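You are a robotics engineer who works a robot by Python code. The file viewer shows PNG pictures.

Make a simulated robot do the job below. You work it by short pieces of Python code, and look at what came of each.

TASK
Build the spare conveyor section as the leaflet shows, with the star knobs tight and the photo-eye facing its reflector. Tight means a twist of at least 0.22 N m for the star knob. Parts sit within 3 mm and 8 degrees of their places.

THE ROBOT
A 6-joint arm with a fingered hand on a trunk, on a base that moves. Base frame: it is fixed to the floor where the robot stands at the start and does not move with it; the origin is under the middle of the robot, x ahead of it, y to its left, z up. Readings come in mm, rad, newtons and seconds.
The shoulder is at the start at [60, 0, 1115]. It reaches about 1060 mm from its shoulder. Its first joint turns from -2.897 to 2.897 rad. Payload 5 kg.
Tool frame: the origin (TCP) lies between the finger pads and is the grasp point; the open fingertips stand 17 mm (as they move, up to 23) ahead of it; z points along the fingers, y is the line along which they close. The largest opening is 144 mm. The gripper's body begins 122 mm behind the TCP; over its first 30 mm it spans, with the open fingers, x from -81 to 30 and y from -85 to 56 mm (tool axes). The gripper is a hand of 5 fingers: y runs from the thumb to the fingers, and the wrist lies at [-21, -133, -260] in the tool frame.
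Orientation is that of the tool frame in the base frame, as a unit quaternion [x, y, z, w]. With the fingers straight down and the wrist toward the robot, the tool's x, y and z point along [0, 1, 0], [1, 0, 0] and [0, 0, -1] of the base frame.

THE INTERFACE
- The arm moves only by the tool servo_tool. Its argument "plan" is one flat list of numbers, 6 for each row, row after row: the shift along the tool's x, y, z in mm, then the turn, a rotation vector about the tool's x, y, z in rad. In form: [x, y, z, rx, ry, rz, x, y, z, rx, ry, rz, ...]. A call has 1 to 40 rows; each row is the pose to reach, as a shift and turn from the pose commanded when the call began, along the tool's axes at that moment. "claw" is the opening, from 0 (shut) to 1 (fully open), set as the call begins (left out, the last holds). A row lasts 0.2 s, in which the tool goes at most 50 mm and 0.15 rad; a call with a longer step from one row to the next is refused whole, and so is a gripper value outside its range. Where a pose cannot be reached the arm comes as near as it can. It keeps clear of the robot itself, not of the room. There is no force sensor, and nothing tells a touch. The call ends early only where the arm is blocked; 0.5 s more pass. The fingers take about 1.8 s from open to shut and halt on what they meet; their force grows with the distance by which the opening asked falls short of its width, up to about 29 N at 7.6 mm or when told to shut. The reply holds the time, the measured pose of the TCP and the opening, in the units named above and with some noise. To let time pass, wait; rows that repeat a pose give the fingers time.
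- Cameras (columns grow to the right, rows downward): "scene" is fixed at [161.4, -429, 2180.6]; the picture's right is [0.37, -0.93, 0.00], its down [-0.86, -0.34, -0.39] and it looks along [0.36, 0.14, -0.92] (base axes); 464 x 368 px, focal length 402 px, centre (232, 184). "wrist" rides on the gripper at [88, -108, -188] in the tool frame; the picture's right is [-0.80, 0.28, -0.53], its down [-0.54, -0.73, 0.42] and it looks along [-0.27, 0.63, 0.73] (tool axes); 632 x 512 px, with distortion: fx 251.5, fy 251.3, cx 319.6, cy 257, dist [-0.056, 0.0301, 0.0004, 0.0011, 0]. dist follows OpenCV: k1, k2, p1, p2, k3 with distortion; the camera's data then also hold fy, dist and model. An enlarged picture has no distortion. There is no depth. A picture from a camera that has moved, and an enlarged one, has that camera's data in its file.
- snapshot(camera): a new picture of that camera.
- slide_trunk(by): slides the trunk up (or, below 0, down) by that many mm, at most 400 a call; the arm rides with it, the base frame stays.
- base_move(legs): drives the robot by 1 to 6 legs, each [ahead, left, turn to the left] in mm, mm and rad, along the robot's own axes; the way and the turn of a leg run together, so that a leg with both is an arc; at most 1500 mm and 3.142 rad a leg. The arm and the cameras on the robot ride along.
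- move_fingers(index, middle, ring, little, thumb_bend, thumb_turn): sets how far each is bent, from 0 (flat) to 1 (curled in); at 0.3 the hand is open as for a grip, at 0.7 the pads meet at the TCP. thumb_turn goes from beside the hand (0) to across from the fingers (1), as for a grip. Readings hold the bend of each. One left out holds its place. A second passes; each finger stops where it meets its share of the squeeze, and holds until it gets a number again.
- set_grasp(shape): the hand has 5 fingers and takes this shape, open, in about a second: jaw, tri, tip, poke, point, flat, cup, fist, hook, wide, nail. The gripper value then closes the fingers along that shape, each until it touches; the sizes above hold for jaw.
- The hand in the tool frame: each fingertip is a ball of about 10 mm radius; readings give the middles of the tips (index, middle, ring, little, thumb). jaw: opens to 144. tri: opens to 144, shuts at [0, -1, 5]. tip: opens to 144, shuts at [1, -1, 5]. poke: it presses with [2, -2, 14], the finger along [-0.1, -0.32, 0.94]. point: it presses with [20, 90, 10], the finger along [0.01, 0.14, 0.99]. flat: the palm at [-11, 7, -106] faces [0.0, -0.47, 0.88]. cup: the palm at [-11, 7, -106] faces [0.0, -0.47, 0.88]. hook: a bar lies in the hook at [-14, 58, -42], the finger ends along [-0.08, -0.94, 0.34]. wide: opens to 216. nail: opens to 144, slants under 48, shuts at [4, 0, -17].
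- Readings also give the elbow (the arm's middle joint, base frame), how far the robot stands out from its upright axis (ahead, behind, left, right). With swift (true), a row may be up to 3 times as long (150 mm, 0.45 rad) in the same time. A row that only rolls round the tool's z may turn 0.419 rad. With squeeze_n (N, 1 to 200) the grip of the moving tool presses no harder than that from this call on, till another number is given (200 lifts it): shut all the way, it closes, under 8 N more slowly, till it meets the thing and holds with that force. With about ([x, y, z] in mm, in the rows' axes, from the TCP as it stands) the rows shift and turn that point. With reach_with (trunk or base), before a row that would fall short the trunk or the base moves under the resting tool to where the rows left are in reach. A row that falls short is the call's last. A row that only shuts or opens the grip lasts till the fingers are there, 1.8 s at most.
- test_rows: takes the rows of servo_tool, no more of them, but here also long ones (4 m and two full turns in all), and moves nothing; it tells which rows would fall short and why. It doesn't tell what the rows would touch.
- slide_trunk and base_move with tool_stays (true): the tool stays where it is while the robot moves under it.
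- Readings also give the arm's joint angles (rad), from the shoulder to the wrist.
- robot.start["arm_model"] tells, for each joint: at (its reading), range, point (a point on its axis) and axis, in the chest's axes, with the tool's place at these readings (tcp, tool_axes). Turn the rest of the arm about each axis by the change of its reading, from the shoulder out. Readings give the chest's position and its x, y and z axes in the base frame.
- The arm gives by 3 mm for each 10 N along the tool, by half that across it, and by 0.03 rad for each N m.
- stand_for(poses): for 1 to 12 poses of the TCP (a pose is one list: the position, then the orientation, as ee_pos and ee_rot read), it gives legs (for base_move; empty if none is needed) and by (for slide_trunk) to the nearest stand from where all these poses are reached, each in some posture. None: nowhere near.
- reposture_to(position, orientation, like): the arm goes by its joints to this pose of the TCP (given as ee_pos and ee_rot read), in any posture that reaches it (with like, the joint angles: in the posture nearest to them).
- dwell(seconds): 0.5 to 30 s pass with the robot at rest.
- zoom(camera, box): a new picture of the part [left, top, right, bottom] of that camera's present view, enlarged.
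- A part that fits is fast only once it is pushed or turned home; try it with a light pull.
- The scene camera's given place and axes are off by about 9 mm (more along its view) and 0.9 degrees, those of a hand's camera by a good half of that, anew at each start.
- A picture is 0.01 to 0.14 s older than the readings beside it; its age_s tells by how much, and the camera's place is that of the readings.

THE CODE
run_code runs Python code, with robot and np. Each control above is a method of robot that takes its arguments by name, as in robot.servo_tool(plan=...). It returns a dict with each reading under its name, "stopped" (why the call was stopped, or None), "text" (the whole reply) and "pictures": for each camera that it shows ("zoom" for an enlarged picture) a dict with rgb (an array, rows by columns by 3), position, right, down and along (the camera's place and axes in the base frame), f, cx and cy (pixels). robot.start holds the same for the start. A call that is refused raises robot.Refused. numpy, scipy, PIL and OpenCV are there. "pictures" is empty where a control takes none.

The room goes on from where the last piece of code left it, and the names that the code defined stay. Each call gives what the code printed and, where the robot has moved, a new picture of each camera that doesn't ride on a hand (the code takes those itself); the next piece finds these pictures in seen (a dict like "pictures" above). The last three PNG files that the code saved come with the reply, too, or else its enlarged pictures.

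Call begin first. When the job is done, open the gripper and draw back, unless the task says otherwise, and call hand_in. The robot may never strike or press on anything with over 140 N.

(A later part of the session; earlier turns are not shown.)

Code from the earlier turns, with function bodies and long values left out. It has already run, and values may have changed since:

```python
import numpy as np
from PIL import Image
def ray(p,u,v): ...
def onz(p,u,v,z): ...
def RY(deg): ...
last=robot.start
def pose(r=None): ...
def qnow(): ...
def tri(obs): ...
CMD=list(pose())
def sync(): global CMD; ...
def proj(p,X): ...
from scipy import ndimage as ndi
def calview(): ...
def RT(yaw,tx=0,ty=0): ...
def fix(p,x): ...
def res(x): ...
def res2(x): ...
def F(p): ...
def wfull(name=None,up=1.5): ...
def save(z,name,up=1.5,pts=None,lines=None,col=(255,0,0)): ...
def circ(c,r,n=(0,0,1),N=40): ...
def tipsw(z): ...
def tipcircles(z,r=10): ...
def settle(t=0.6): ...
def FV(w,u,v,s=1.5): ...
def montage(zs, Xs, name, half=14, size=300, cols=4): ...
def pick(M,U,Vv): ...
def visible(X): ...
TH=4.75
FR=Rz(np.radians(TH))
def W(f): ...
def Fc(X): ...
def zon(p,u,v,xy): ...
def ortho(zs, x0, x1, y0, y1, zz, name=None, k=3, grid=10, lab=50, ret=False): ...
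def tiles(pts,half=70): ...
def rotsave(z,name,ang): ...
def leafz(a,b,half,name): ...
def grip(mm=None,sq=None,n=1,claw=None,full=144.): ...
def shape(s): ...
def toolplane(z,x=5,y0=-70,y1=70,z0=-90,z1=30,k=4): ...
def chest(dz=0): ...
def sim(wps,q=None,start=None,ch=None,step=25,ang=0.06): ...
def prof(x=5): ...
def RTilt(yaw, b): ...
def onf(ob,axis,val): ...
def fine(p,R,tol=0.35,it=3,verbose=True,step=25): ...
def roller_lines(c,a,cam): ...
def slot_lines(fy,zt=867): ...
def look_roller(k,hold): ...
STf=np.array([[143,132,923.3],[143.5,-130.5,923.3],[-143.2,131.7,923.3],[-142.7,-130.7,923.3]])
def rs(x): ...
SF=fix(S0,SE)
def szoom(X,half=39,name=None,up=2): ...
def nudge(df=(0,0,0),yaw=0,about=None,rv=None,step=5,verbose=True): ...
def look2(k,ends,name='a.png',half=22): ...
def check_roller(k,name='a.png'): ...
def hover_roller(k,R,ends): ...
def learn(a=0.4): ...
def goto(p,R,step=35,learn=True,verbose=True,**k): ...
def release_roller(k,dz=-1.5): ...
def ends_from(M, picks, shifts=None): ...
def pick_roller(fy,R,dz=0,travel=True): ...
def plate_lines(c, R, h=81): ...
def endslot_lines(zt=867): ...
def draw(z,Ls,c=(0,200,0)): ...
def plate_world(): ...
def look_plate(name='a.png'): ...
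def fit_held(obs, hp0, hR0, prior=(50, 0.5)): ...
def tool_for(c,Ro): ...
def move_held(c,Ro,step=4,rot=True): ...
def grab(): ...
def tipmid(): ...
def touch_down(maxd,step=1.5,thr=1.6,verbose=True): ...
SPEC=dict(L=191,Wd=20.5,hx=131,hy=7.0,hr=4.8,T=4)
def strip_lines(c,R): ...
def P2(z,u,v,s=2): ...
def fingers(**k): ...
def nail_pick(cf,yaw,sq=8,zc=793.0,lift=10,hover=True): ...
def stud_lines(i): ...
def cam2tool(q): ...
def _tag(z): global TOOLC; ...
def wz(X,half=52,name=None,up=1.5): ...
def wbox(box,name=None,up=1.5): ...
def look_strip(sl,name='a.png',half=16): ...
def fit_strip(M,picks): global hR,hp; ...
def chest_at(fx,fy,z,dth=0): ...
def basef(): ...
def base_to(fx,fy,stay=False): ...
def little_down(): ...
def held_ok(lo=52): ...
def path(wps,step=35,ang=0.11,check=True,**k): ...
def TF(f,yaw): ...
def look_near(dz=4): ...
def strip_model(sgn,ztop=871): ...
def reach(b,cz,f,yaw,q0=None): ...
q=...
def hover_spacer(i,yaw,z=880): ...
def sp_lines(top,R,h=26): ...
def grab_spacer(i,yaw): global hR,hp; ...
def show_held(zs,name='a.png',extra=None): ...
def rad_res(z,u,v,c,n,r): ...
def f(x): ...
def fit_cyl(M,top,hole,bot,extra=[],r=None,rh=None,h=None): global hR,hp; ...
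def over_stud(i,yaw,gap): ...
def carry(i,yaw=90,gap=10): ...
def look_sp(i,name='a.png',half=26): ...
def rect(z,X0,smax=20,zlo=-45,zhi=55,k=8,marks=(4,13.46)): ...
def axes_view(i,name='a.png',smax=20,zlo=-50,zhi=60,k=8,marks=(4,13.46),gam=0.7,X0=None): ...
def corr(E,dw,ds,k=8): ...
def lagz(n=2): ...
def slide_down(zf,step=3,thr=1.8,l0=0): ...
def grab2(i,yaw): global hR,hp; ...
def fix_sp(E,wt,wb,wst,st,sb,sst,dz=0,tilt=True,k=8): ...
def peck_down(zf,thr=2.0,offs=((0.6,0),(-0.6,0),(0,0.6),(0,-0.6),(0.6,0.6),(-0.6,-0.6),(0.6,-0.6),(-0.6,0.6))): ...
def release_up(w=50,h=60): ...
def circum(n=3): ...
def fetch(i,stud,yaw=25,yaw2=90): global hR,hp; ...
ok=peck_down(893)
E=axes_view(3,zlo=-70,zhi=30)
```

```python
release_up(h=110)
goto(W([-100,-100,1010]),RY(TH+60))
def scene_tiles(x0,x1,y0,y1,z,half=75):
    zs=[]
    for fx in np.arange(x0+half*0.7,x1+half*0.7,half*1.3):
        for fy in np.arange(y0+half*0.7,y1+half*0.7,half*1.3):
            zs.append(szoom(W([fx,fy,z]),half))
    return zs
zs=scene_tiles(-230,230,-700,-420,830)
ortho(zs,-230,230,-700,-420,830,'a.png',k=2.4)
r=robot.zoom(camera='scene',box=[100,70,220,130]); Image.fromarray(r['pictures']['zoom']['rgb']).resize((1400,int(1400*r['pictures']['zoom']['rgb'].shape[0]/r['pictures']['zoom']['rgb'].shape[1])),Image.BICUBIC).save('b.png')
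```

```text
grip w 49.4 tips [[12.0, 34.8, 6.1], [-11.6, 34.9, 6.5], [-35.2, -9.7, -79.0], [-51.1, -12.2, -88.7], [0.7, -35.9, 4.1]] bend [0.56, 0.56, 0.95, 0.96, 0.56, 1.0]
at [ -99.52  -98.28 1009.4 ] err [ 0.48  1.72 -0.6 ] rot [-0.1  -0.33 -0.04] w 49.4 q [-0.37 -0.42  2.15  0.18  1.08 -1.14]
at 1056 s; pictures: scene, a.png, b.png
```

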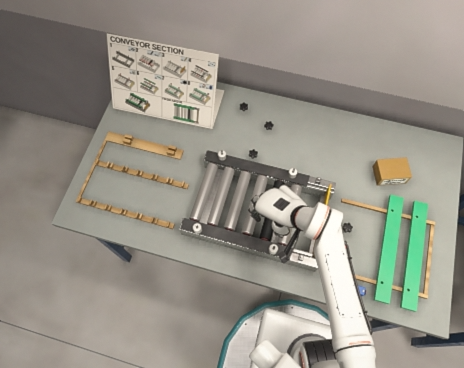

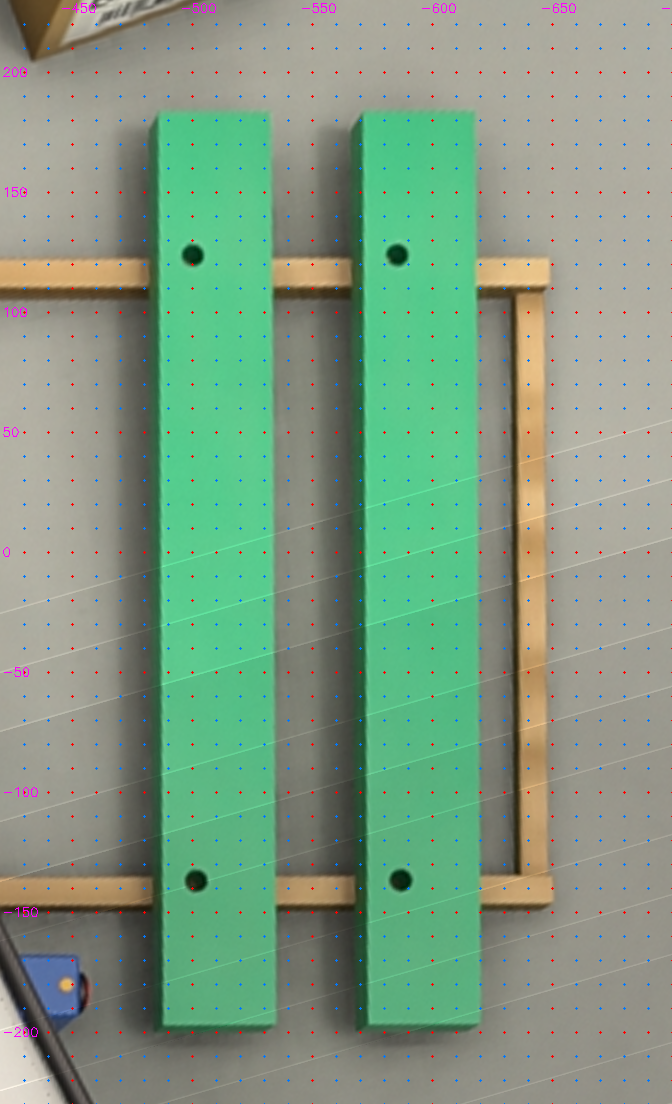

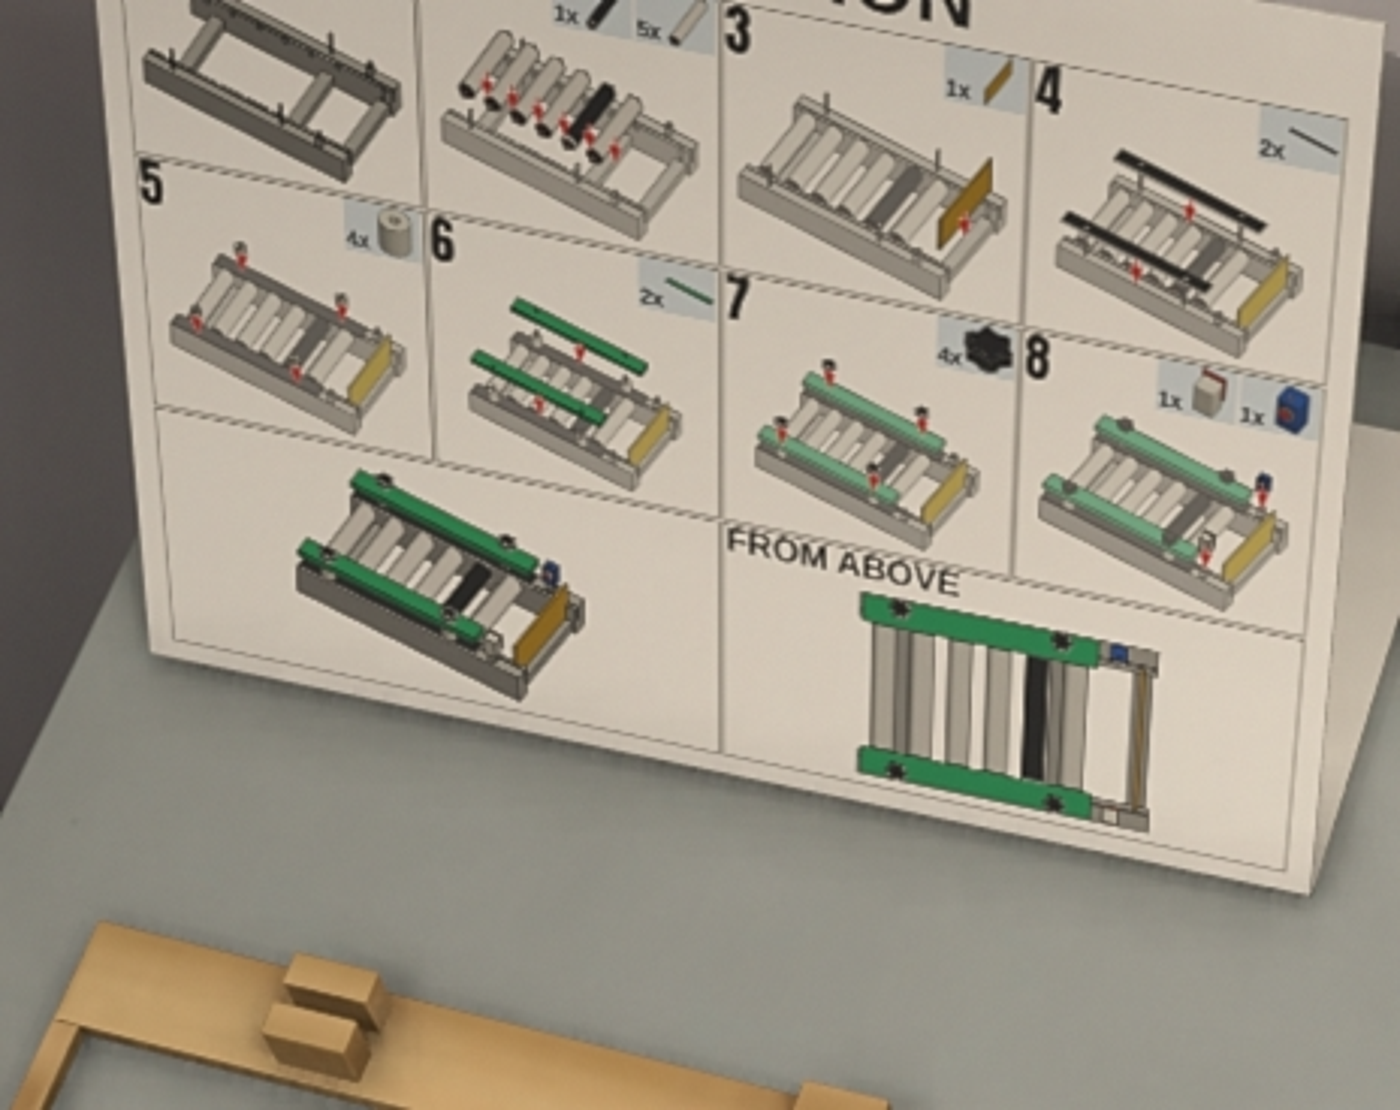

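```python
for uv in ((370,322),(372,333),(425,345),(130,260),(358,350),(290,300),(218,360)):
    print(uv,Fc(onz(SF,*uv,0)),Fc(onz(SF,*uv,150)))
print({k:v for k,v in last.items() if k not in('pictures','text')})
for b in [(-495,-341),(-495,-420),(-560,-450),(-560,-341)]:
    print(b,[None if (q:=reach(b,958,[-7,fy,z],y)) is None else q.round(2).tolist() for fy,y in ((-510,90),(-595,-90)) for z in (825,990)])
for b in [(-495,-341),(-495,-200),(-560,-341),(-600,-200)]:
    print(b,[None if (q:=reach(b,958,[fx,0,z],0)) is None else q.round(2).tolist() for fx in (134,-134) for z in (910,980)])
```

```text
(370, 322) [-144.52 -703.22    0.  ] [-167.3  -663.46  150.  ]
(372, 333) [-194.4  -721.07    0.  ] [-213.76 -680.09  150.  ]
(425, 345) [-176.47 -981.92    0.  ] [-197.06 -923.05  150.  ]
(130, 260) [-190.7   607.21    0.  ] [-210.32  557.13  150.  ]
(358, 350) [-293.48 -666.7     0.  ] [-306.05 -629.45  150.  ]
(290, 300) [-152.57 -286.15    0.  ] [-174.8  -274.98  150.  ]
(218, 360) [-535.66   -8.43    0.  ] [-531.62  -16.3   150.  ]
{'stopped': None, 't': 1056.0, 'ee_pos': [530.4, -379.8, 1009.4], 'ee_rot': [0.219, 0.976, 0.0, 0.003], 'width': 49.4, 'shape': 'tri', 'bend': [0.56, 0.56, 0.95, 0.96, 0.56, 1.0], 'fingertips': [[12.0, 34.8, 6.1], [-11.6, 34.9, 6.5], [-35.2, -9.7, -79.0], [-51.1, -12.2, -88.7], [0.0, -37.2, 4.3]], 'joint angles': [-0.368, -0.417, 0.0, 2.149, 0.182, 1.079, -1.143], 'elbow': [122.7, -698.3, 1297.2], 'trunk travel left (down, up)': [-367.0, 223.0], 'robot x, y, heading': [156.1, -654.4, 0.108], 'stands out': [488.0, 319.0, 319.0, 319.0], 'chest position': [160.3, -654.8, 958.5], 'chest axes': [[0.9944, 0.1057, -0.0001], [-0.1057, 0.9944, -0.0007], [0.0, 0.0007, 1.0]]}
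(-495, -341) [[0.62, 0.4, 1.73, -0.0, 1.72, -2.88], [0.62, 0.27, 1.49, -0.24, 2.19, -2.94], [0.31, 0.1, 2.13, -1.11, 1.04, 1.53], [0.31, -0.06, 1.88, -1.07, 1.41, 1.08]]
(-495, -420) [[0.49, 0.3, 1.87, 0.11, 1.6, -2.76], [0.49, 0.15, 1.64, -0.11, 2.04, -2.76], [0.13, 0.06, 2.17, -1.11, 1.17, 1.62], [0.13, -0.11, 1.93, -1.13, 1.56, 1.18]]
(-560, -450) [[0.38, 0.42, 1.7, 0.15, 1.59, -2.65], [0.38, 0.29, 1.46, -0.07, 2.01, -2.64], [0.05, 0.22, 1.98, -1.1, 1.25, 1.62], [0.05, 0.07, 1.74, -1.15, 1.63, 1.2]]
(-560, -341) [[0.55, 0.54, 1.51, -0.0, 1.77, -2.82], [0.56, 0.44, 1.26, -0.23, 2.22, -2.87], [0.27, 0.26, 1.93, -1.1, 1.11, 1.5], [0.28, 0.11, 1.69, -1.09, 1.46, 1.08]]
(-495, -341) [[-0.61, 0.3, 1.65, -0.78, 0.85, 0.74], [-0.61, 0.26, 1.53, -0.75, 1.01, 0.58], [-1.07, -0.19, 2.21, -1.02, 1.09, 1.19], [-1.07, -0.24, 2.08, -1.0, 1.26, 0.99]]
(-495, -200) [[-0.37, 0.11, 1.88, -0.6, 0.67, 0.51], [-0.37, 0.07, 1.77, -0.57, 0.85, 0.35], [-0.79, -0.56, 2.49, -0.89, 0.98, 0.89], [-0.79, -0.6, 2.35, -0.87, 1.17, 0.7]]
(-560, -341) [[-0.55, 0.45, 1.43, -0.72, 0.88, 0.61], [-0.55, 0.42, 1.3, -0.71, 1.05, 0.46], [-0.92, -0.09, 2.11, -0.97, 0.98, 1.09], [-0.92, -0.15, 1.99, -0.94, 1.15, 0.9]]
(-600, -200) [[-0.3, 0.38, 1.53, -0.51, 0.73, 0.33], [-0.3, 0.35, 1.41, -0.51, 0.91, 0.21], [-0.56, -0.29, 2.3, -0.77, 0.76, 0.75], [-0.56, -0.35, 2.17, -0.72, 0.95, 0.56]]
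at 1056 s; pictures: none, as the robot has not moved
```

```python
base_to(-500,-400); sync()
grip(62,sq=12)
path([(W([-7,-510,1000]),RY(TH+80))],verbose=False)
goto(W([-7,-509.5,900]),RY(TH+90))
z=wfull('b.png')
RA=[np.array(x,float) for x in ([124,-500,830],[-137,-501.5,830],[183.5,-486,830],[183.5,-532.5,830],[-197,-487.7,830],[-197,-534.7,830],[-137,-586.7,830],[-197,-573,830])]
zs=[wz(W(x),35) for x in RA]; M1=montage(zs,[W(x) for x in RA],'a.png',half=22,size=400)
```

```text
[160.5, -714.8, 0.105] None
t 1057.3 p [ 530.  -438.2 1008.5] yaw 64.6 err [0. 0. 0.] [0. 0. 0.] w 49.5 q [-0.36 -0.41  2.15  0.19  1.08 -1.15] chest z 957.1 
base [-495.89 -401.49]
grip w 59.4 tips [[12.1, 41.5, 6.2], [-11.9, 41.3, 5.7], [-35.2, -9.7, -79.0], [-51.1, -12.2, -88.7], [-0.2, -41.6, 3.8]] bend [0.53, 0.53, 0.95, 0.96, 0.54, 1.0]
at [  -8.34 -511.75  901.1 ] err [-1.34 -2.25  1.1 ] rot [-0.11  0.    0.06] w 59.3 q [ 0.52  0.24  1.75 -0.02  1.83 -2.79]
at 1062 s; pictures: scene, b.png, a.png
```

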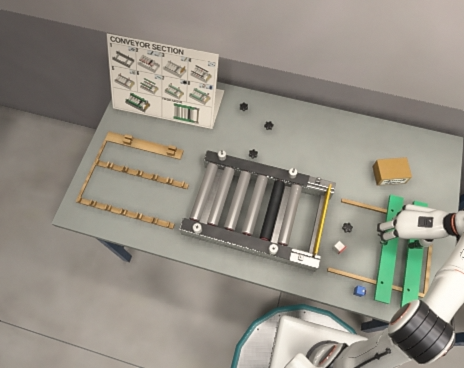

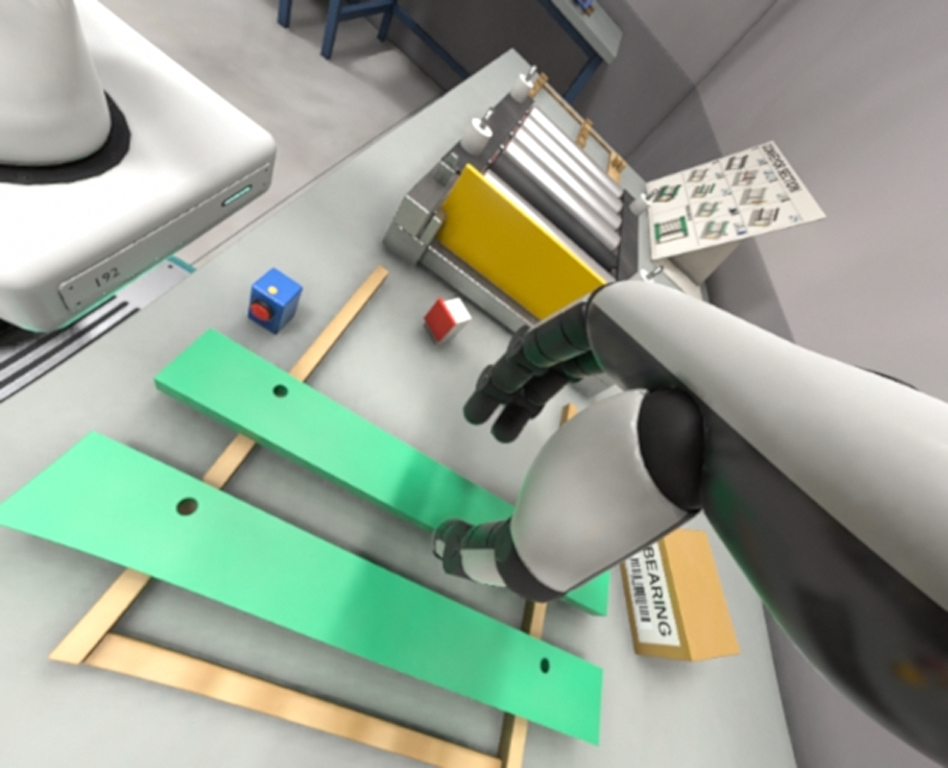

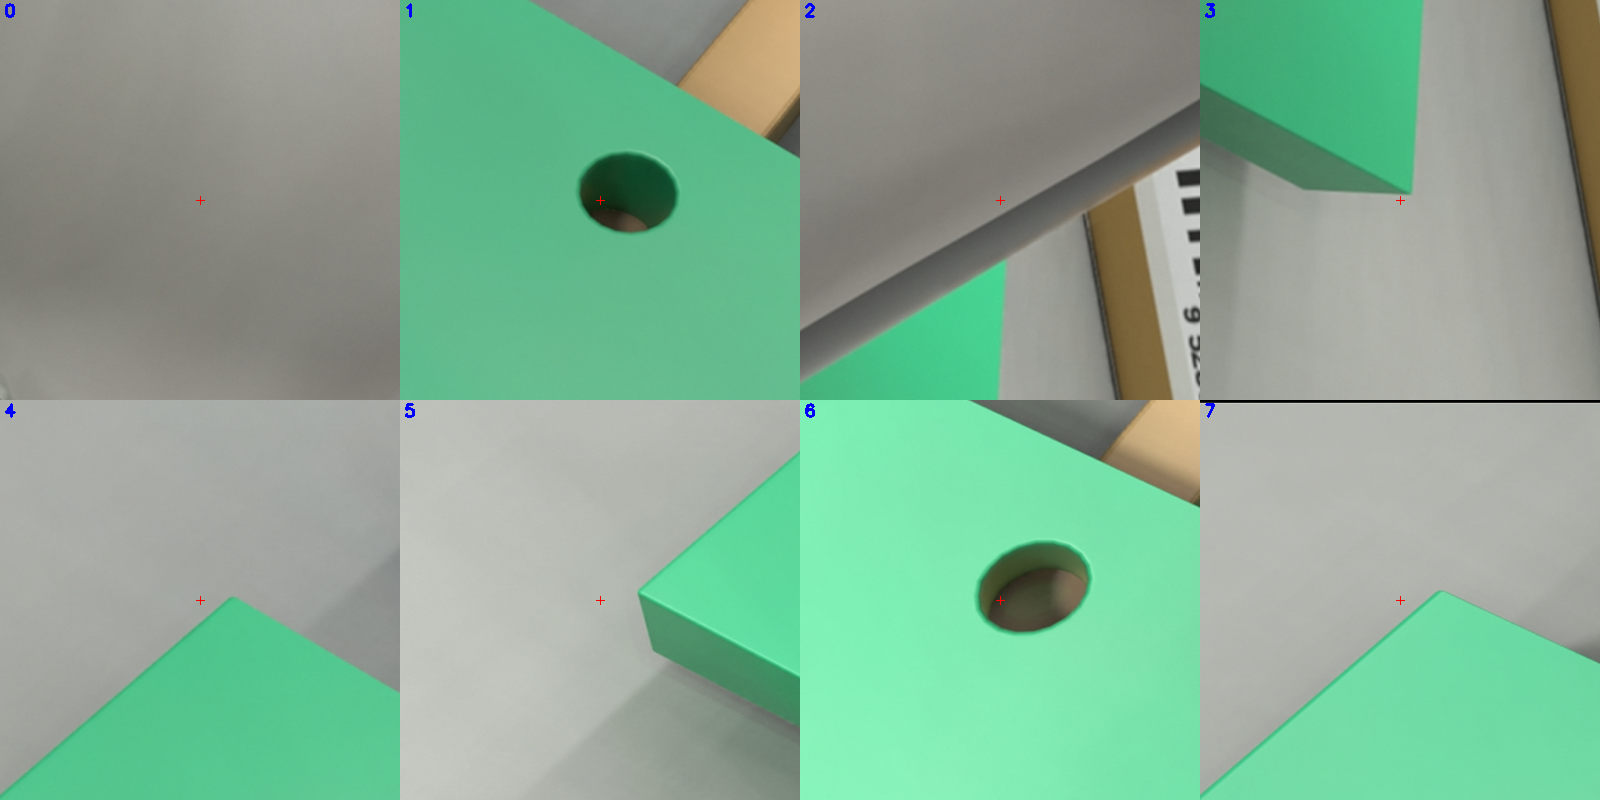

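```python
def sobs(f): X=W(f); u,v=proj(SF,X); return (SF,u,v)
P={}
for k,uv in ((1,(628,192)),(3,(1412,193)),(4,(233,597)),(5,(638,592)),(6,(1033,587)),(7,(1441,590))):
    X,res=tri([sobs(RA[k]),pick(M1,*uv)]); P[k]=X; print(k,Fc(X),res)
for k,uv in ((3,(1305,189)),(5,(654,651))):
    o,d=ray(*pick(M1,*uv)); t=((P[k]-o)[:2]@d[:2])/(d[:2]@d[:2]); print('bottom',Fc(o+t*d))
print(np.linalg.norm(P[3]-P[5]),np.linalg.norm(P[4]-P[5]))
for k,uvs in ((1,((578,190),(679,195))),(6,((975,600),(1092,575)))):
    a,b=[onz(*pick(M1,*uv),P[k][2]) for uv in uvs]; print('hole dia',np.linalg.norm(a-b))
```

```text
1 [-136.23 -500.54  831.76] [1.34 1.34]
3 [ 182.39 -532.    832.53] [0.11 0.11]
4 [-195.97 -486.7   830.84] [1.5 1.5]
5 [-196.01 -533.41  830.94] [1.63 1.63]
6 [-136.2  -585.43  831.3 ] [1.47 1.47]
7 [-196.05 -571.7   830.46] [1.63 1.63]
bottom [ 182.46 -532.24  817.23]
bottom [-194.96 -532.2   814.52]
378.39914712124965 46.713004274571574
hole dia 9.885545511091488
hole dia 10.143276504405247
at 1062 s; pictures: none, as the robot has not moved
```

```python
SPEC_BLACK=dict(SPEC)
SPEC={'L':190,'Wd':23.4,'hx':131,'hy':9.4,'hr':4.9,'T':16}
grip(54,sq=14,n=2)
cA=W([-5.8,-510,831]);RoA=RY(TH+90.28)
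goto(cA+[0,0,22],RoA,step=15)
goto(cA+[0,0,-3.5],RoA,step=6,learn=False)
z=wfull('b.png'); zz=wz(cA,70); save(draw(zz,strip_lines(cA,RoA),(255,0,0)),'a.png',1.5)
```

```text
grip w 55.0 tips [[11.5, 37.1, 5.8], [-12.2, 37.0, 4.8], [-35.4, -9.9, -78.0], [-51.6, -12.5, -88.8], [-0.1, -38.0, 3.7]] bend [0.55, 0.55, 0.95, 0.96, 0.54, 1.0]
at [  -4.77 -509.84  853.1 ] err [1.03 0.16 0.1 ] rot [-0.11  0.   -0.22] w 55.0 q [ 0.52  0.29  1.81  0.05  1.7  -2.78]
at [  -4.59 -507.64  827.  ] err [ 1.21  2.36 -0.5 ] rot [-0.11  0.12  0.24] w 55.0 q [ 0.52  0.32  1.83  0.07  1.64 -2.79]
at 1067 s; pictures: scene, b.png, a.png
```

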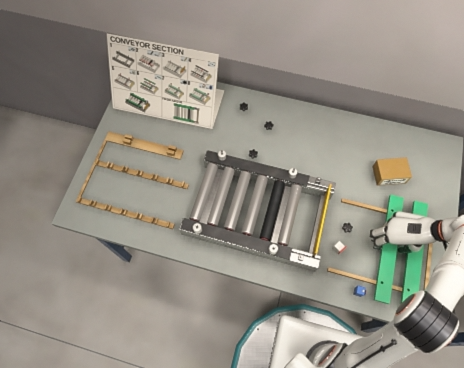

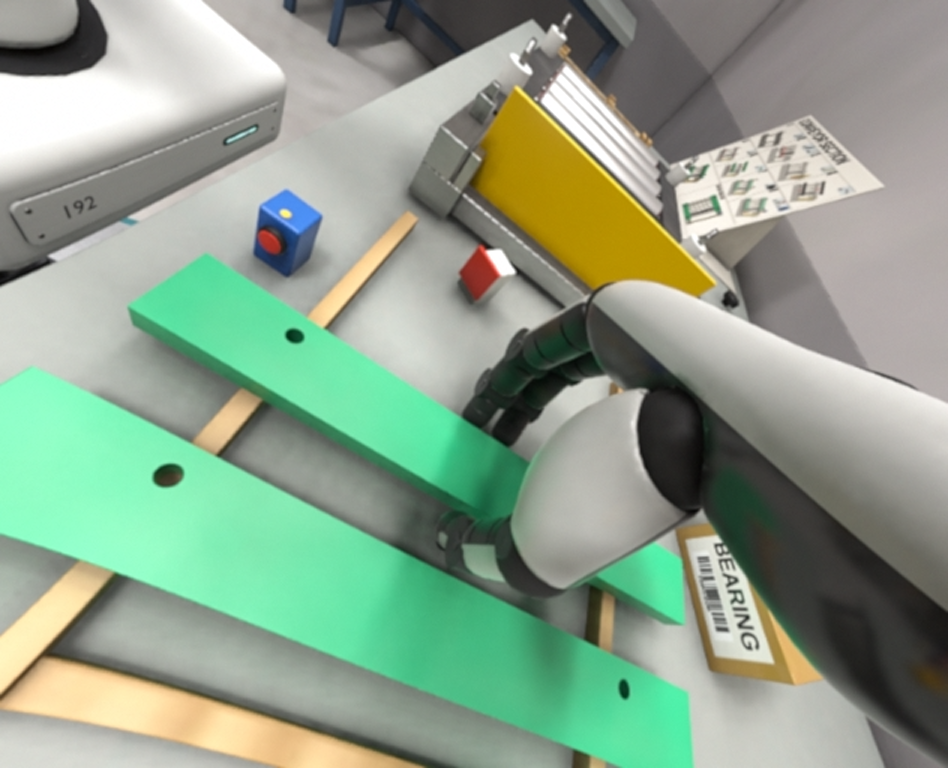

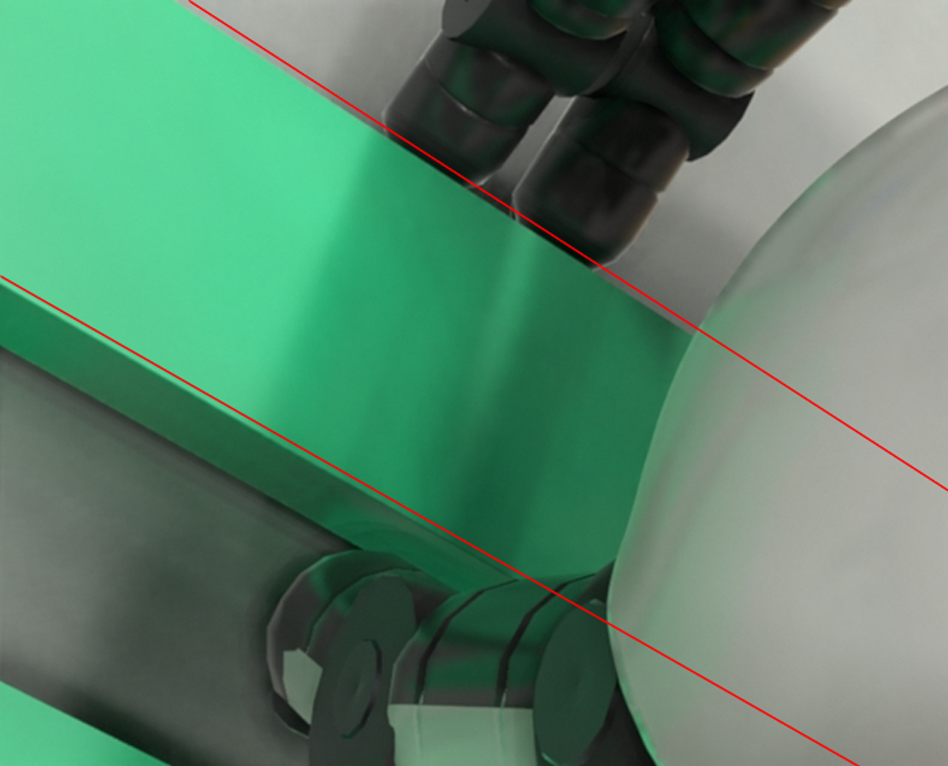

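```python
nudge([0,-1.5,0])
grip(0,sq=15,n=3); settle(0.5)
p,Rt=pose(); hp=Rt.T@(cA-p); hR=Rt.T@RoA; print(hp)
nudge([0,0,15],step=3); print(last['fingertips'])
def look_rail(name='a.png',half=16,sl=None):
    c,R=plate_world();S=SPEC
    Hm=[np.array([s*S['hx'],S['hy'],0]) for s in (1,-1)]; Cm=[np.array([a*S['L'],b*S['Wd'],0]) for a,b in ((1,1),(1,-1),(-1,1),(-1,-1))]
    zs=[wz(c+R@Hm[0],45),szoom(c+R@Hm[0]),wz(c+R@Hm[1],45),szoom(c+R@Hm[1]),wz(c+R@Cm[0],45),wz(c+R@Cm[1],45),wz(c+R@(Cm[2]+Cm[3])/2,45)]; zs.append(zs[-1])
    zs[1]['tool']=zs[3]['tool']=zs[0]['tool']
    out=[];Xs=[]
    for q,m in zip(zs,[Hm[0],Hm[0],Hm[1],Hm[1]]+Cm):
        p,Rt=q['tool'];c,R=p+Rt@hp,Rt@hR
        d=draw(q,strip_lines(c,R),(255,0,0))
        out.append(d);Xs.append(c+R@m)
    print('holes',Fc(Xs[0]),Fc(Xs[2]))
    return montage(out,Xs,name,half=half,size=400)
M=look_rail()
```

```text
moved [-1.09 -3.42  1.1 ] [0. 0. 0.] at [  -5.68 -511.06  828.1 ] lag [0.12 0.44 0.6 ] w 55.0
grip w 42.7 tips [[12.7, 30.3, 6.3], [-10.7, 31.2, 5.6], [-35.5, -8.7, -90.0], [-51.9, -9.0, -98.8], [0.2, -32.5, 4.0]] bend [0.59, 0.59, 1.0, 1.0, 0.58, 1.0]
[ 0.03  0.95 -3.  ]
moved [-0.17  0.42 15.6 ] [0. 0. 0.] at [  -5.94 -510.54  843.6 ] lag [-0.14  0.96  1.1 ] w 42.4
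[[12.7, 30.3, 6.3], [-10.7, 31.2, 5.6], [-36.0, -6.7, -92.1], [-52.2, -7.6, -100.1], [0.2, -32.5, 4.0]]
holes [-137.27 -500.83  845.59] [ 124.72 -499.06  845.77]
at 1073 s; pictures: scene, a.png
```

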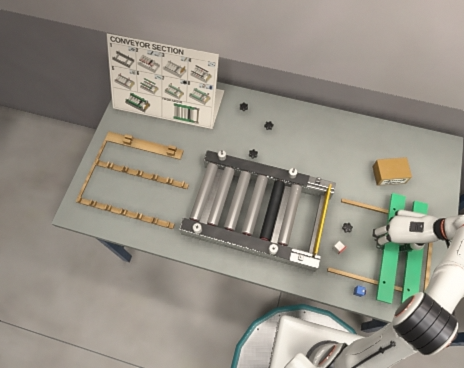

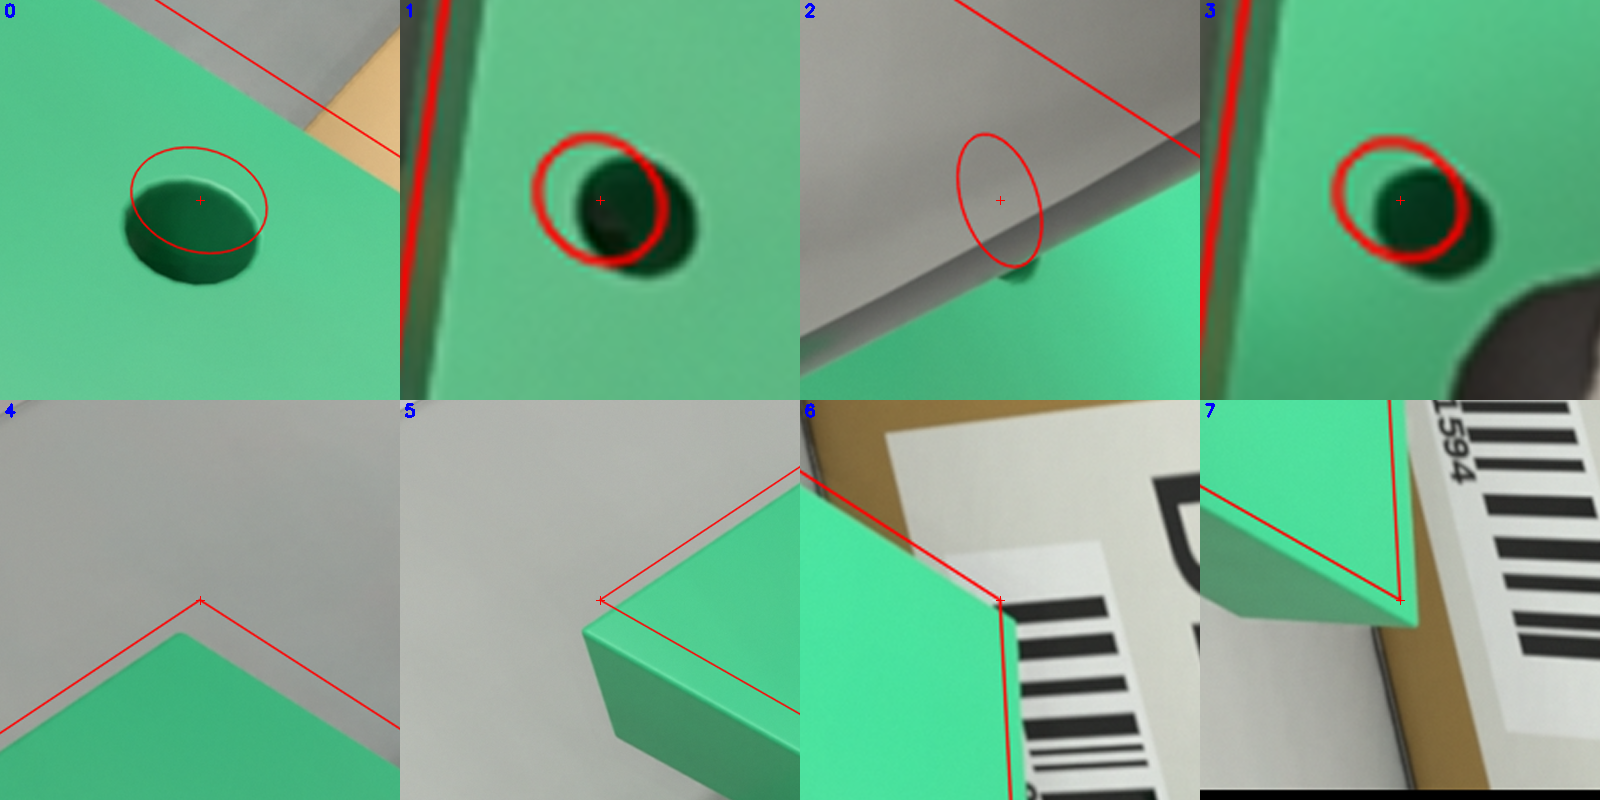

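```python
H=fit_strip(M,[(192,231),(180,632),(582,631),(1016,621),(1418,627)])
p0=pose()[0]
path([(np.r_[p0[:2],990],CMD[1])],step=12,verbose=False); held_ok(58)
tgt=TF([143.1-9.4,0.6,985],0)
mid=(W([60,-330,990]),RY(TH+50))
path([mid,tgt],step=16,ang=0.05); held_ok(58)
goto(*TF([143.1-9.4,0.6,950],0),step=6)
M=look_rail()
```

```text
res [-0.25 -0.06  0.23 -0.11 -0.    0.11 -0.06  0.06  0.08 -0.13]
held [-0.82 -1.2  -3.06] [ 0.12 -0.33  0.03]
holes [array([-136.43, -503.46,  845.13]), array([ 125.55, -500.71,  846.29])] roll -0.2560812037456131
gap 62.8
t 1084.0 p [ 753.4 -260.4  983.6] yaw 5.3 err [-2.36  0.62  1.65] [0.23 0.03 0.49] w 42.3 q [-0.69  0.36  1.37 -0.79  1.1   0.61] chest z 957.9 
gap 62.8
at [134.24   2.61 947.3 ] err [-0.67  1.18  0.35] rot [0.23 0.01 0.49] w 42.3 q [-0.69  0.38  1.44 -0.8   1.01  0.69]
holes [141.65 133.67 951.09] [ 143.57 -128.32  950.06]
at 1086 s; pictures: scene, a.png
```

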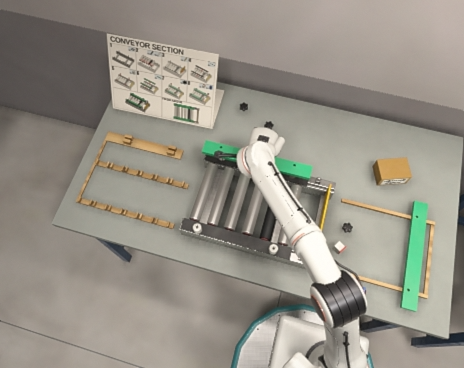

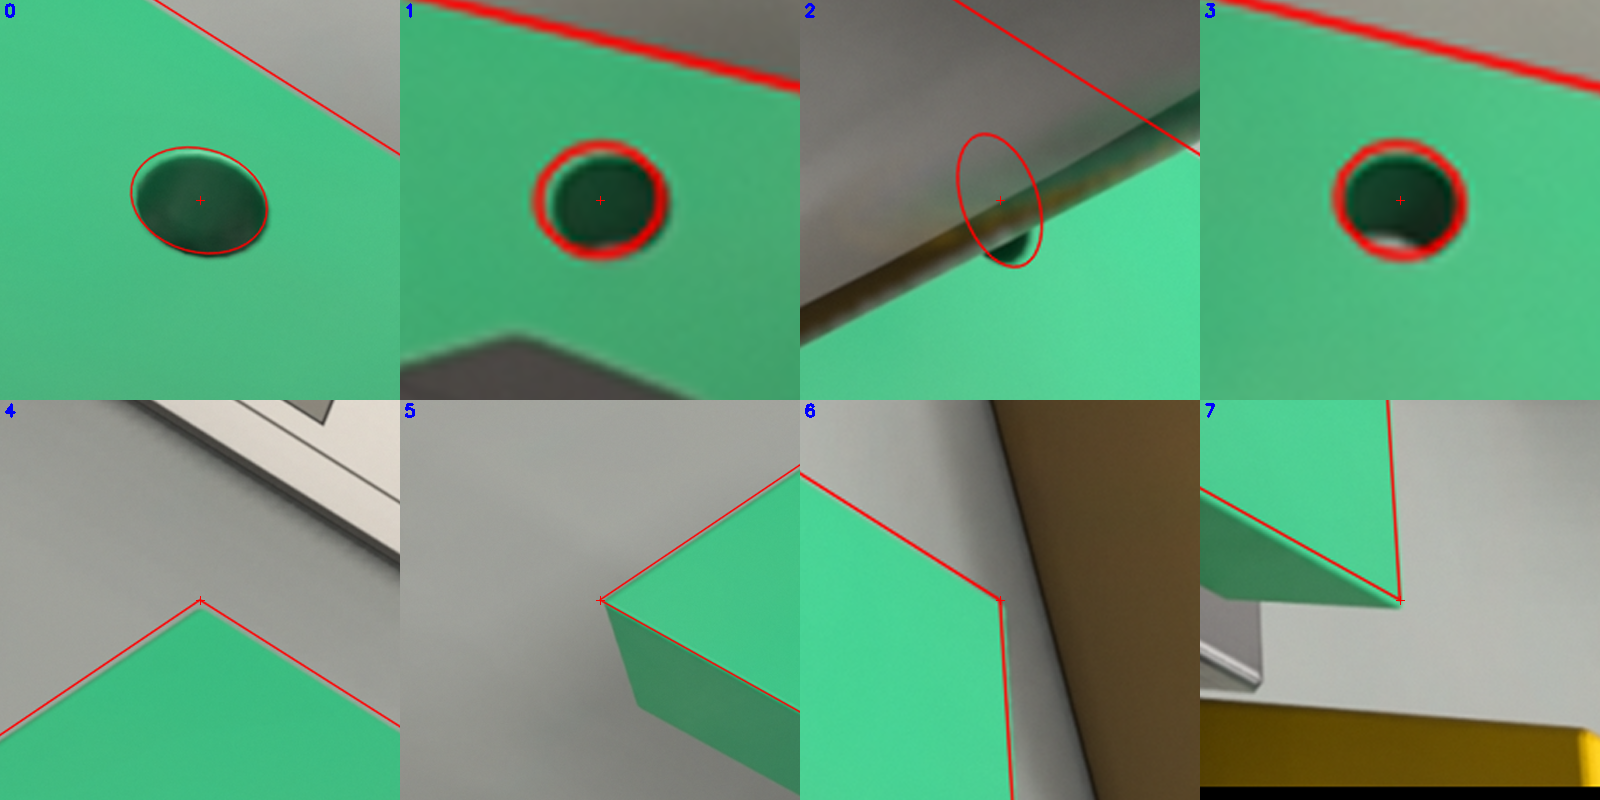

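```python
nudge([0.83,-1.5,-7.5],rv=[-0.2,0,-0.27],step=3)
def rail_check(sl,name='a.png'):
    c,R=plate_world();S=SPEC; out=[];Xs=[]
    Hm=[np.array([s*S['hx'],S['hy'],0]) for s in (1,-1)]
    for j in (0,1):
        Xh=c+R@Hm[j]; zw=wz(W(STf[sl[j]]),60); zs=szoom(Xh)
        p,Rt=zw['tool'];c1,R1=p+Rt@hp,Rt@hR; zs['tool']=zw['tool']
        st=W(STf[sl[j]]); tgt=np.r_[st[:2],(c1+R1@Hm[j])[2]]
        sl_=[circ(st-[0,0,25],13.5),circ(st-[0,0,25],4),circ(st,2.9)]
        out+=[draw(draw(zw,sl_),strip_lines(c1,R1),(255,0,0)),draw(zs,[circ(tgt,5.6)],(255,255,0))]; Xs+=[st-[0,0,3],tgt]
        print('hole',j,Fc(c1+R1@Hm[j]),'stud',STf[sl[j]])
    M1=montage([out[1],out[3]],[Xs[1],Xs[3]],'b.png',half=10,size=400,cols=2)
    M0=montage([out[0],out[2]],[Xs[0],Xs[2]],name,half=38,size=750,cols=2)
    return M0,M1
M0,M1=rail_check((0,1))
```

```text
moved [ 0.39 -1.34 -6.4 ] [ 0.08  0.08 -0.49] at [134.63   1.28 940.9 ] lag [-0.84  0.87  1.31] w 41.3
hole 0 [143.11 131.16 943.8 ] stud [143.  132.  923.3]
hole 1 [ 142.81 -130.84  943.17] stud [ 143.5 -130.5  923.3]
at 1088 s; pictures: scene, b.png, a.png
```

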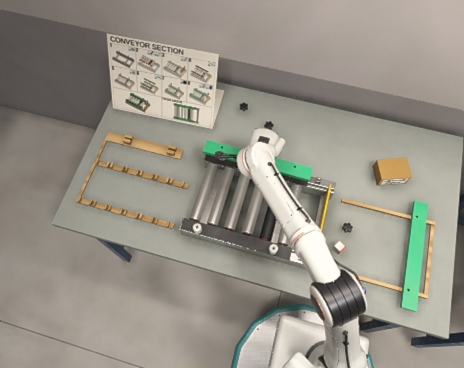

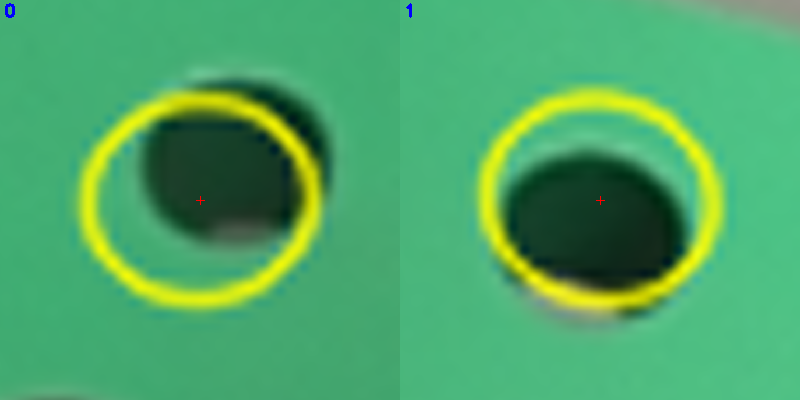

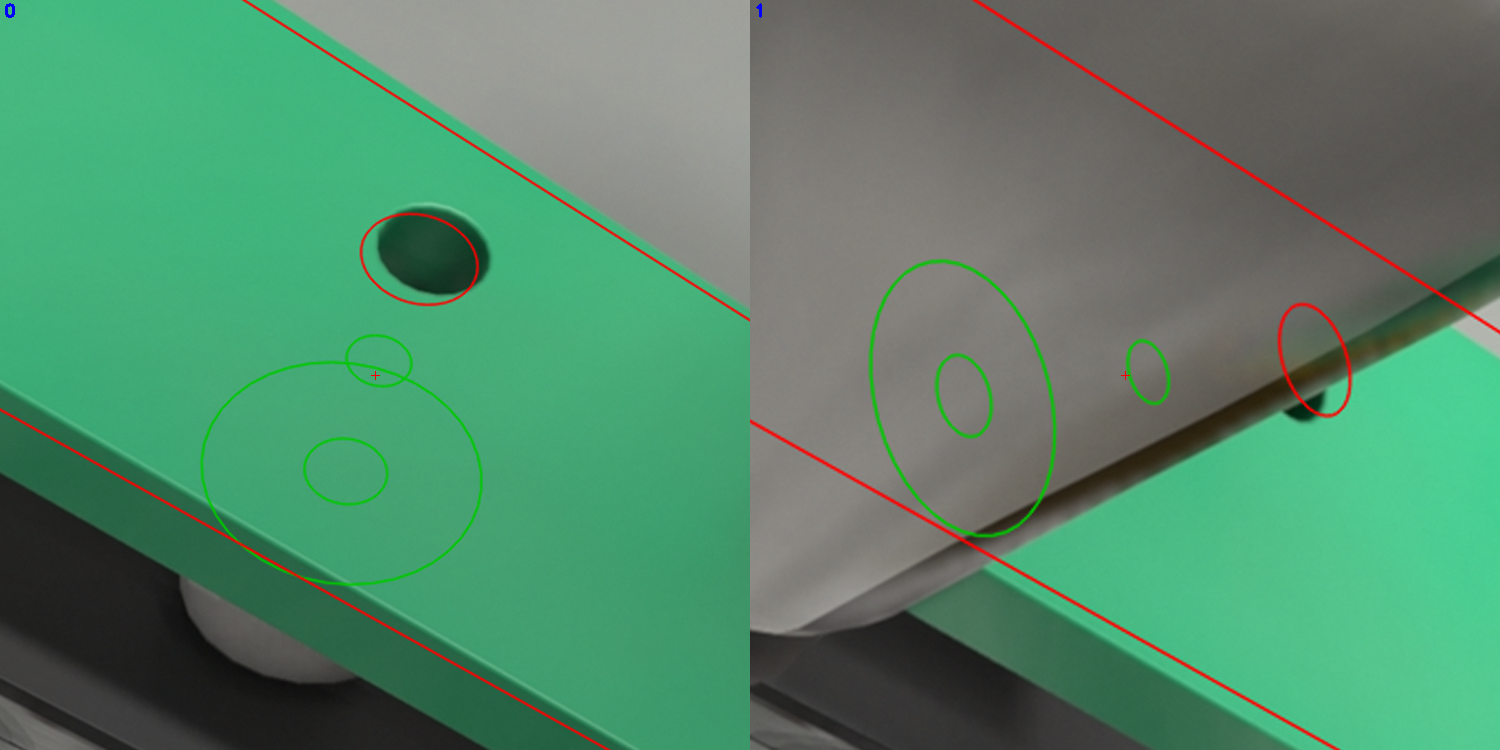

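```python
print(last['fingertips'])
grip(0,sq=12,n=2); settle(1); print(last['fingertips'])
M=look_rail()
```

```text
[[11.7, 30.7, 6.2], [-13.2, 31.1, 5.9], [-35.5, -5.3, -93.6], [-53.2, -7.8, -100.1], [0.2, -32.5, 4.0]]
grip w 41.9 tips [[14.0, 31.4, 5.5], [-13.2, 31.1, 5.9], [-35.5, -5.3, -93.6], [-53.2, -7.8, -100.1], [0.2, -32.8, 4.4]] bend [0.58, 0.58, 1.0, 1.0, 0.58, 1.0]
[[11.6, 31.6, 6.0], [-13.2, 31.1, 5.9], [-35.5, -5.3, -93.6], [-53.2, -7.8, -100.1], [0.2, -32.8, 4.4]]
holes [143.1  131.16 943.79] [ 142.8  -130.84  943.16]
at 1089 s; pictures: scene, a.png
```

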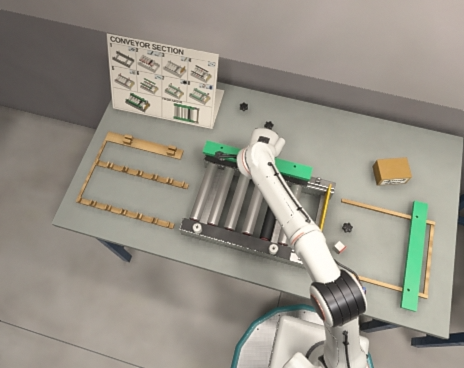

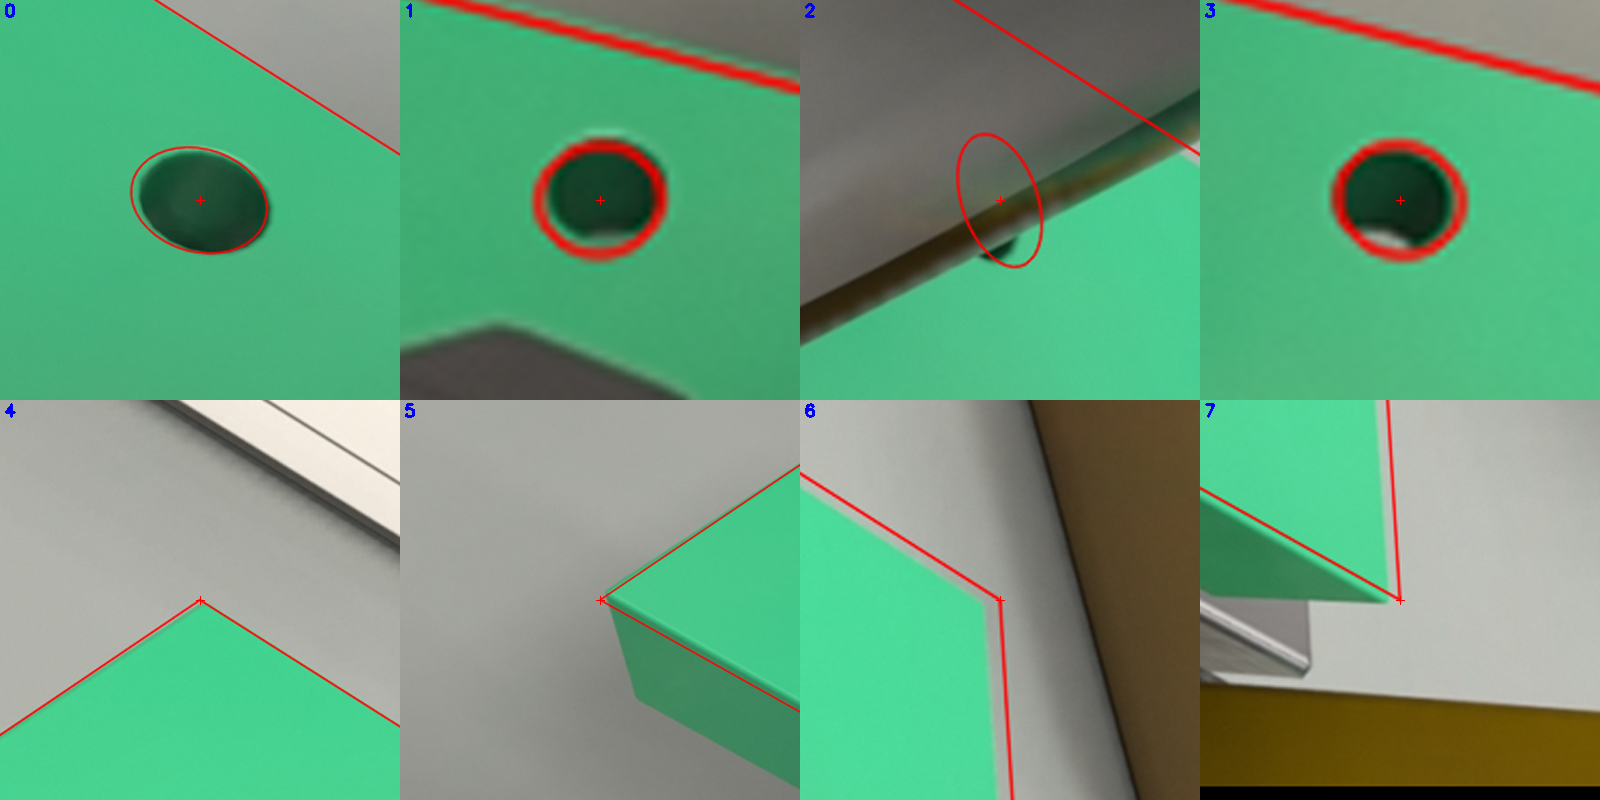

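```python
H=fit_strip(M,[(205,201),(606,191),(1396,199),(203,603),(607,594),(985,603),(1388,603)])
def dark_hole(z,X,r=7.5):
    g=z['rgb'][...,1].astype(float); u,v=proj(z,X); s=z['f']/((X-z['position'])@z['along'])
    yy,xx=np.mgrid[:g.shape[0],:g.shape[1]]; near=np.hypot(xx+0.5-u,yy+0.5-v)<s*r*1.3
    gr=z['rgb'][...,1].astype(float)-z['rgb'][...,0].astype(float)
    ref=np.median(gr[near&(np.hypot(xx+0.5-u,yy+0.5-v)>s*r)]); m=(gr<0.62*ref)&near
    lab,n=ndi.label(m); k=np.argmax(ndi.sum(m,lab,range(1,n+1)))+1; m=ndi.binary_fill_holes(lab==k)
    return xx[m].mean()+0.5,yy[m].mean()+0.5,np.sqrt(m.sum()/np.pi)/s
def scene_holes(sl):
    c,R=plate_world();S=SPEC;D=[]
    for j,s in enumerate((1,-1)):
        X=c+R@[s*S['hx'],S['hy'],0]; z=szoom(X); u,v,r=dark_hole(z,X); Y=Fc(onz(z,u,v,X[2])); D.append(Y[:2]-STf[sl[j]][:2])
        print('hole-stud',D[-1],'z %.1f r %.1f'%(X[2],r),end=' | ')
    print(last['fingertips'][0],last['fingertips'][1]); return np.array(D)
for k in range(4): D=scene_holes((0,1)); settle(0.7)
```

```text
res [-0.17 -0.24 -0.32  0.42  0.14  0.44  0.34 -0.23  0.03  0.03  0.06 -0.08  0.15 -0.25]
held [-0.73 -0.84 -2.35] [ 0.65 -0.25  0.17]
holes [array([143.76, 131.23, 943.19]), array([ 142.85, -130.77,  942.17])] roll -0.6573942168472526
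hole-stud [ 0.7  -1.38] z 944.0 r 4.3 | hole-stud [-0.64 -0.09] z 942.2 r 4.4 | [11.6, 31.6, 6.0] [-13.2, 31.1, 5.9]
hole-stud [ 0.69 -1.32] z 944.0 r 4.3 | hole-stud [-0.64 -0.09] z 942.2 r 4.4 | [11.6, 31.6, 6.0] [-13.2, 31.1, 5.9]
hole-stud [ 0.69 -1.33] z 944.0 r 4.4 | hole-stud [-0.59 -0.06] z 942.2 r 4.4 | [11.6, 31.6, 6.0] [-13.2, 31.1, 5.9]
hole-stud [ 0.72 -1.33] z 944.0 r 4.3 | hole-stud [-0.59 -0.09] z 942.2 r 4.4 | [11.6, 31.6, 6.0] [-13.2, 31.1, 5.9]
at 1092 s; pictures: scene, 1893_zoom.png, 1895_zoom.png, 1896_zoom.png
```

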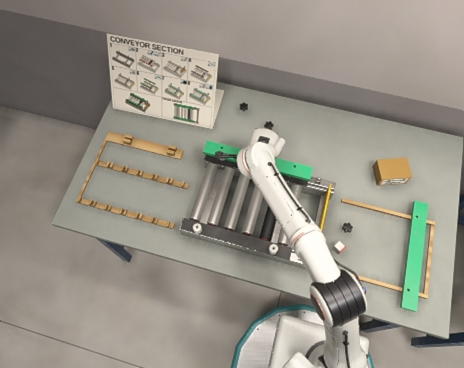

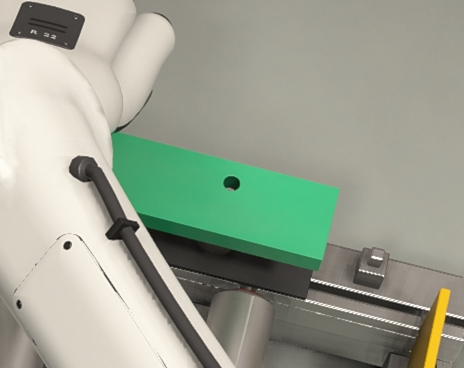

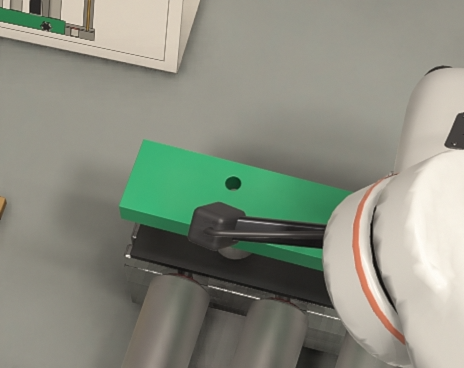

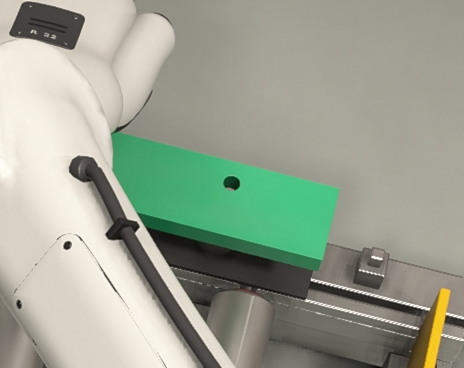

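```python
def align_rail(sl,n=3,level=True,off=np.zeros((2,2))):
    for k in range(n):
        D=scene_holes(sl)-off; m=D.mean(0); yaw=np.degrees((D[0,0]-D[1,0])/262)
        c,R=plate_world(); nrm=-R[:,2]@FR; rv=np.degrees([nrm[1],-nrm[0],0]) if level and k==0 else np.zeros(3); rv[2]=yaw
        if np.abs(m).max()<0.25 and abs(yaw)<0.1 and k>0: break
        nudge([-m[0],-m[1],0],rv=rv,about=c+R@[0,SPEC['hy'],0],step=3,verbose=False)
    else: scene_holes(sl)
align_rail((0,1))
M=look_rail()
```

```text
hole-stud [ 0.66 -1.32] z 944.0 r 4.3 | hole-stud [-0.62 -0.07] z 942.2 r 4.4 | [11.6, 31.6, 6.0] [-13.2, 31.1, 5.9]
hole-stud [ 0.01 -0.43] z 942.3 r 4.4 | hole-stud [-1.58  0.59] z 945.4 r 4.4 | [11.6, 31.6, 6.0] [-13.2, 31.1, 5.9]
hole-stud [ 1.8  -0.05] z 941.3 r 4.4 | hole-stud [0.07 0.8 ] z 944.4 r 4.4 | [11.6, 31.6, 6.0] [-13.2, 31.1, 5.9]
hole-stud [-1.9  -1.23] z 942.0 r 4.3 | hole-stud [-0.15  0.11] z 944.7 r 4.4 | [11.6, 31.6, 6.0] [-13.2, 31.1, 5.9]
holes [141.76 131.07 940.47] [ 144.79 -130.91  942.84]
at 1095 s; pictures: scene, a.png
```

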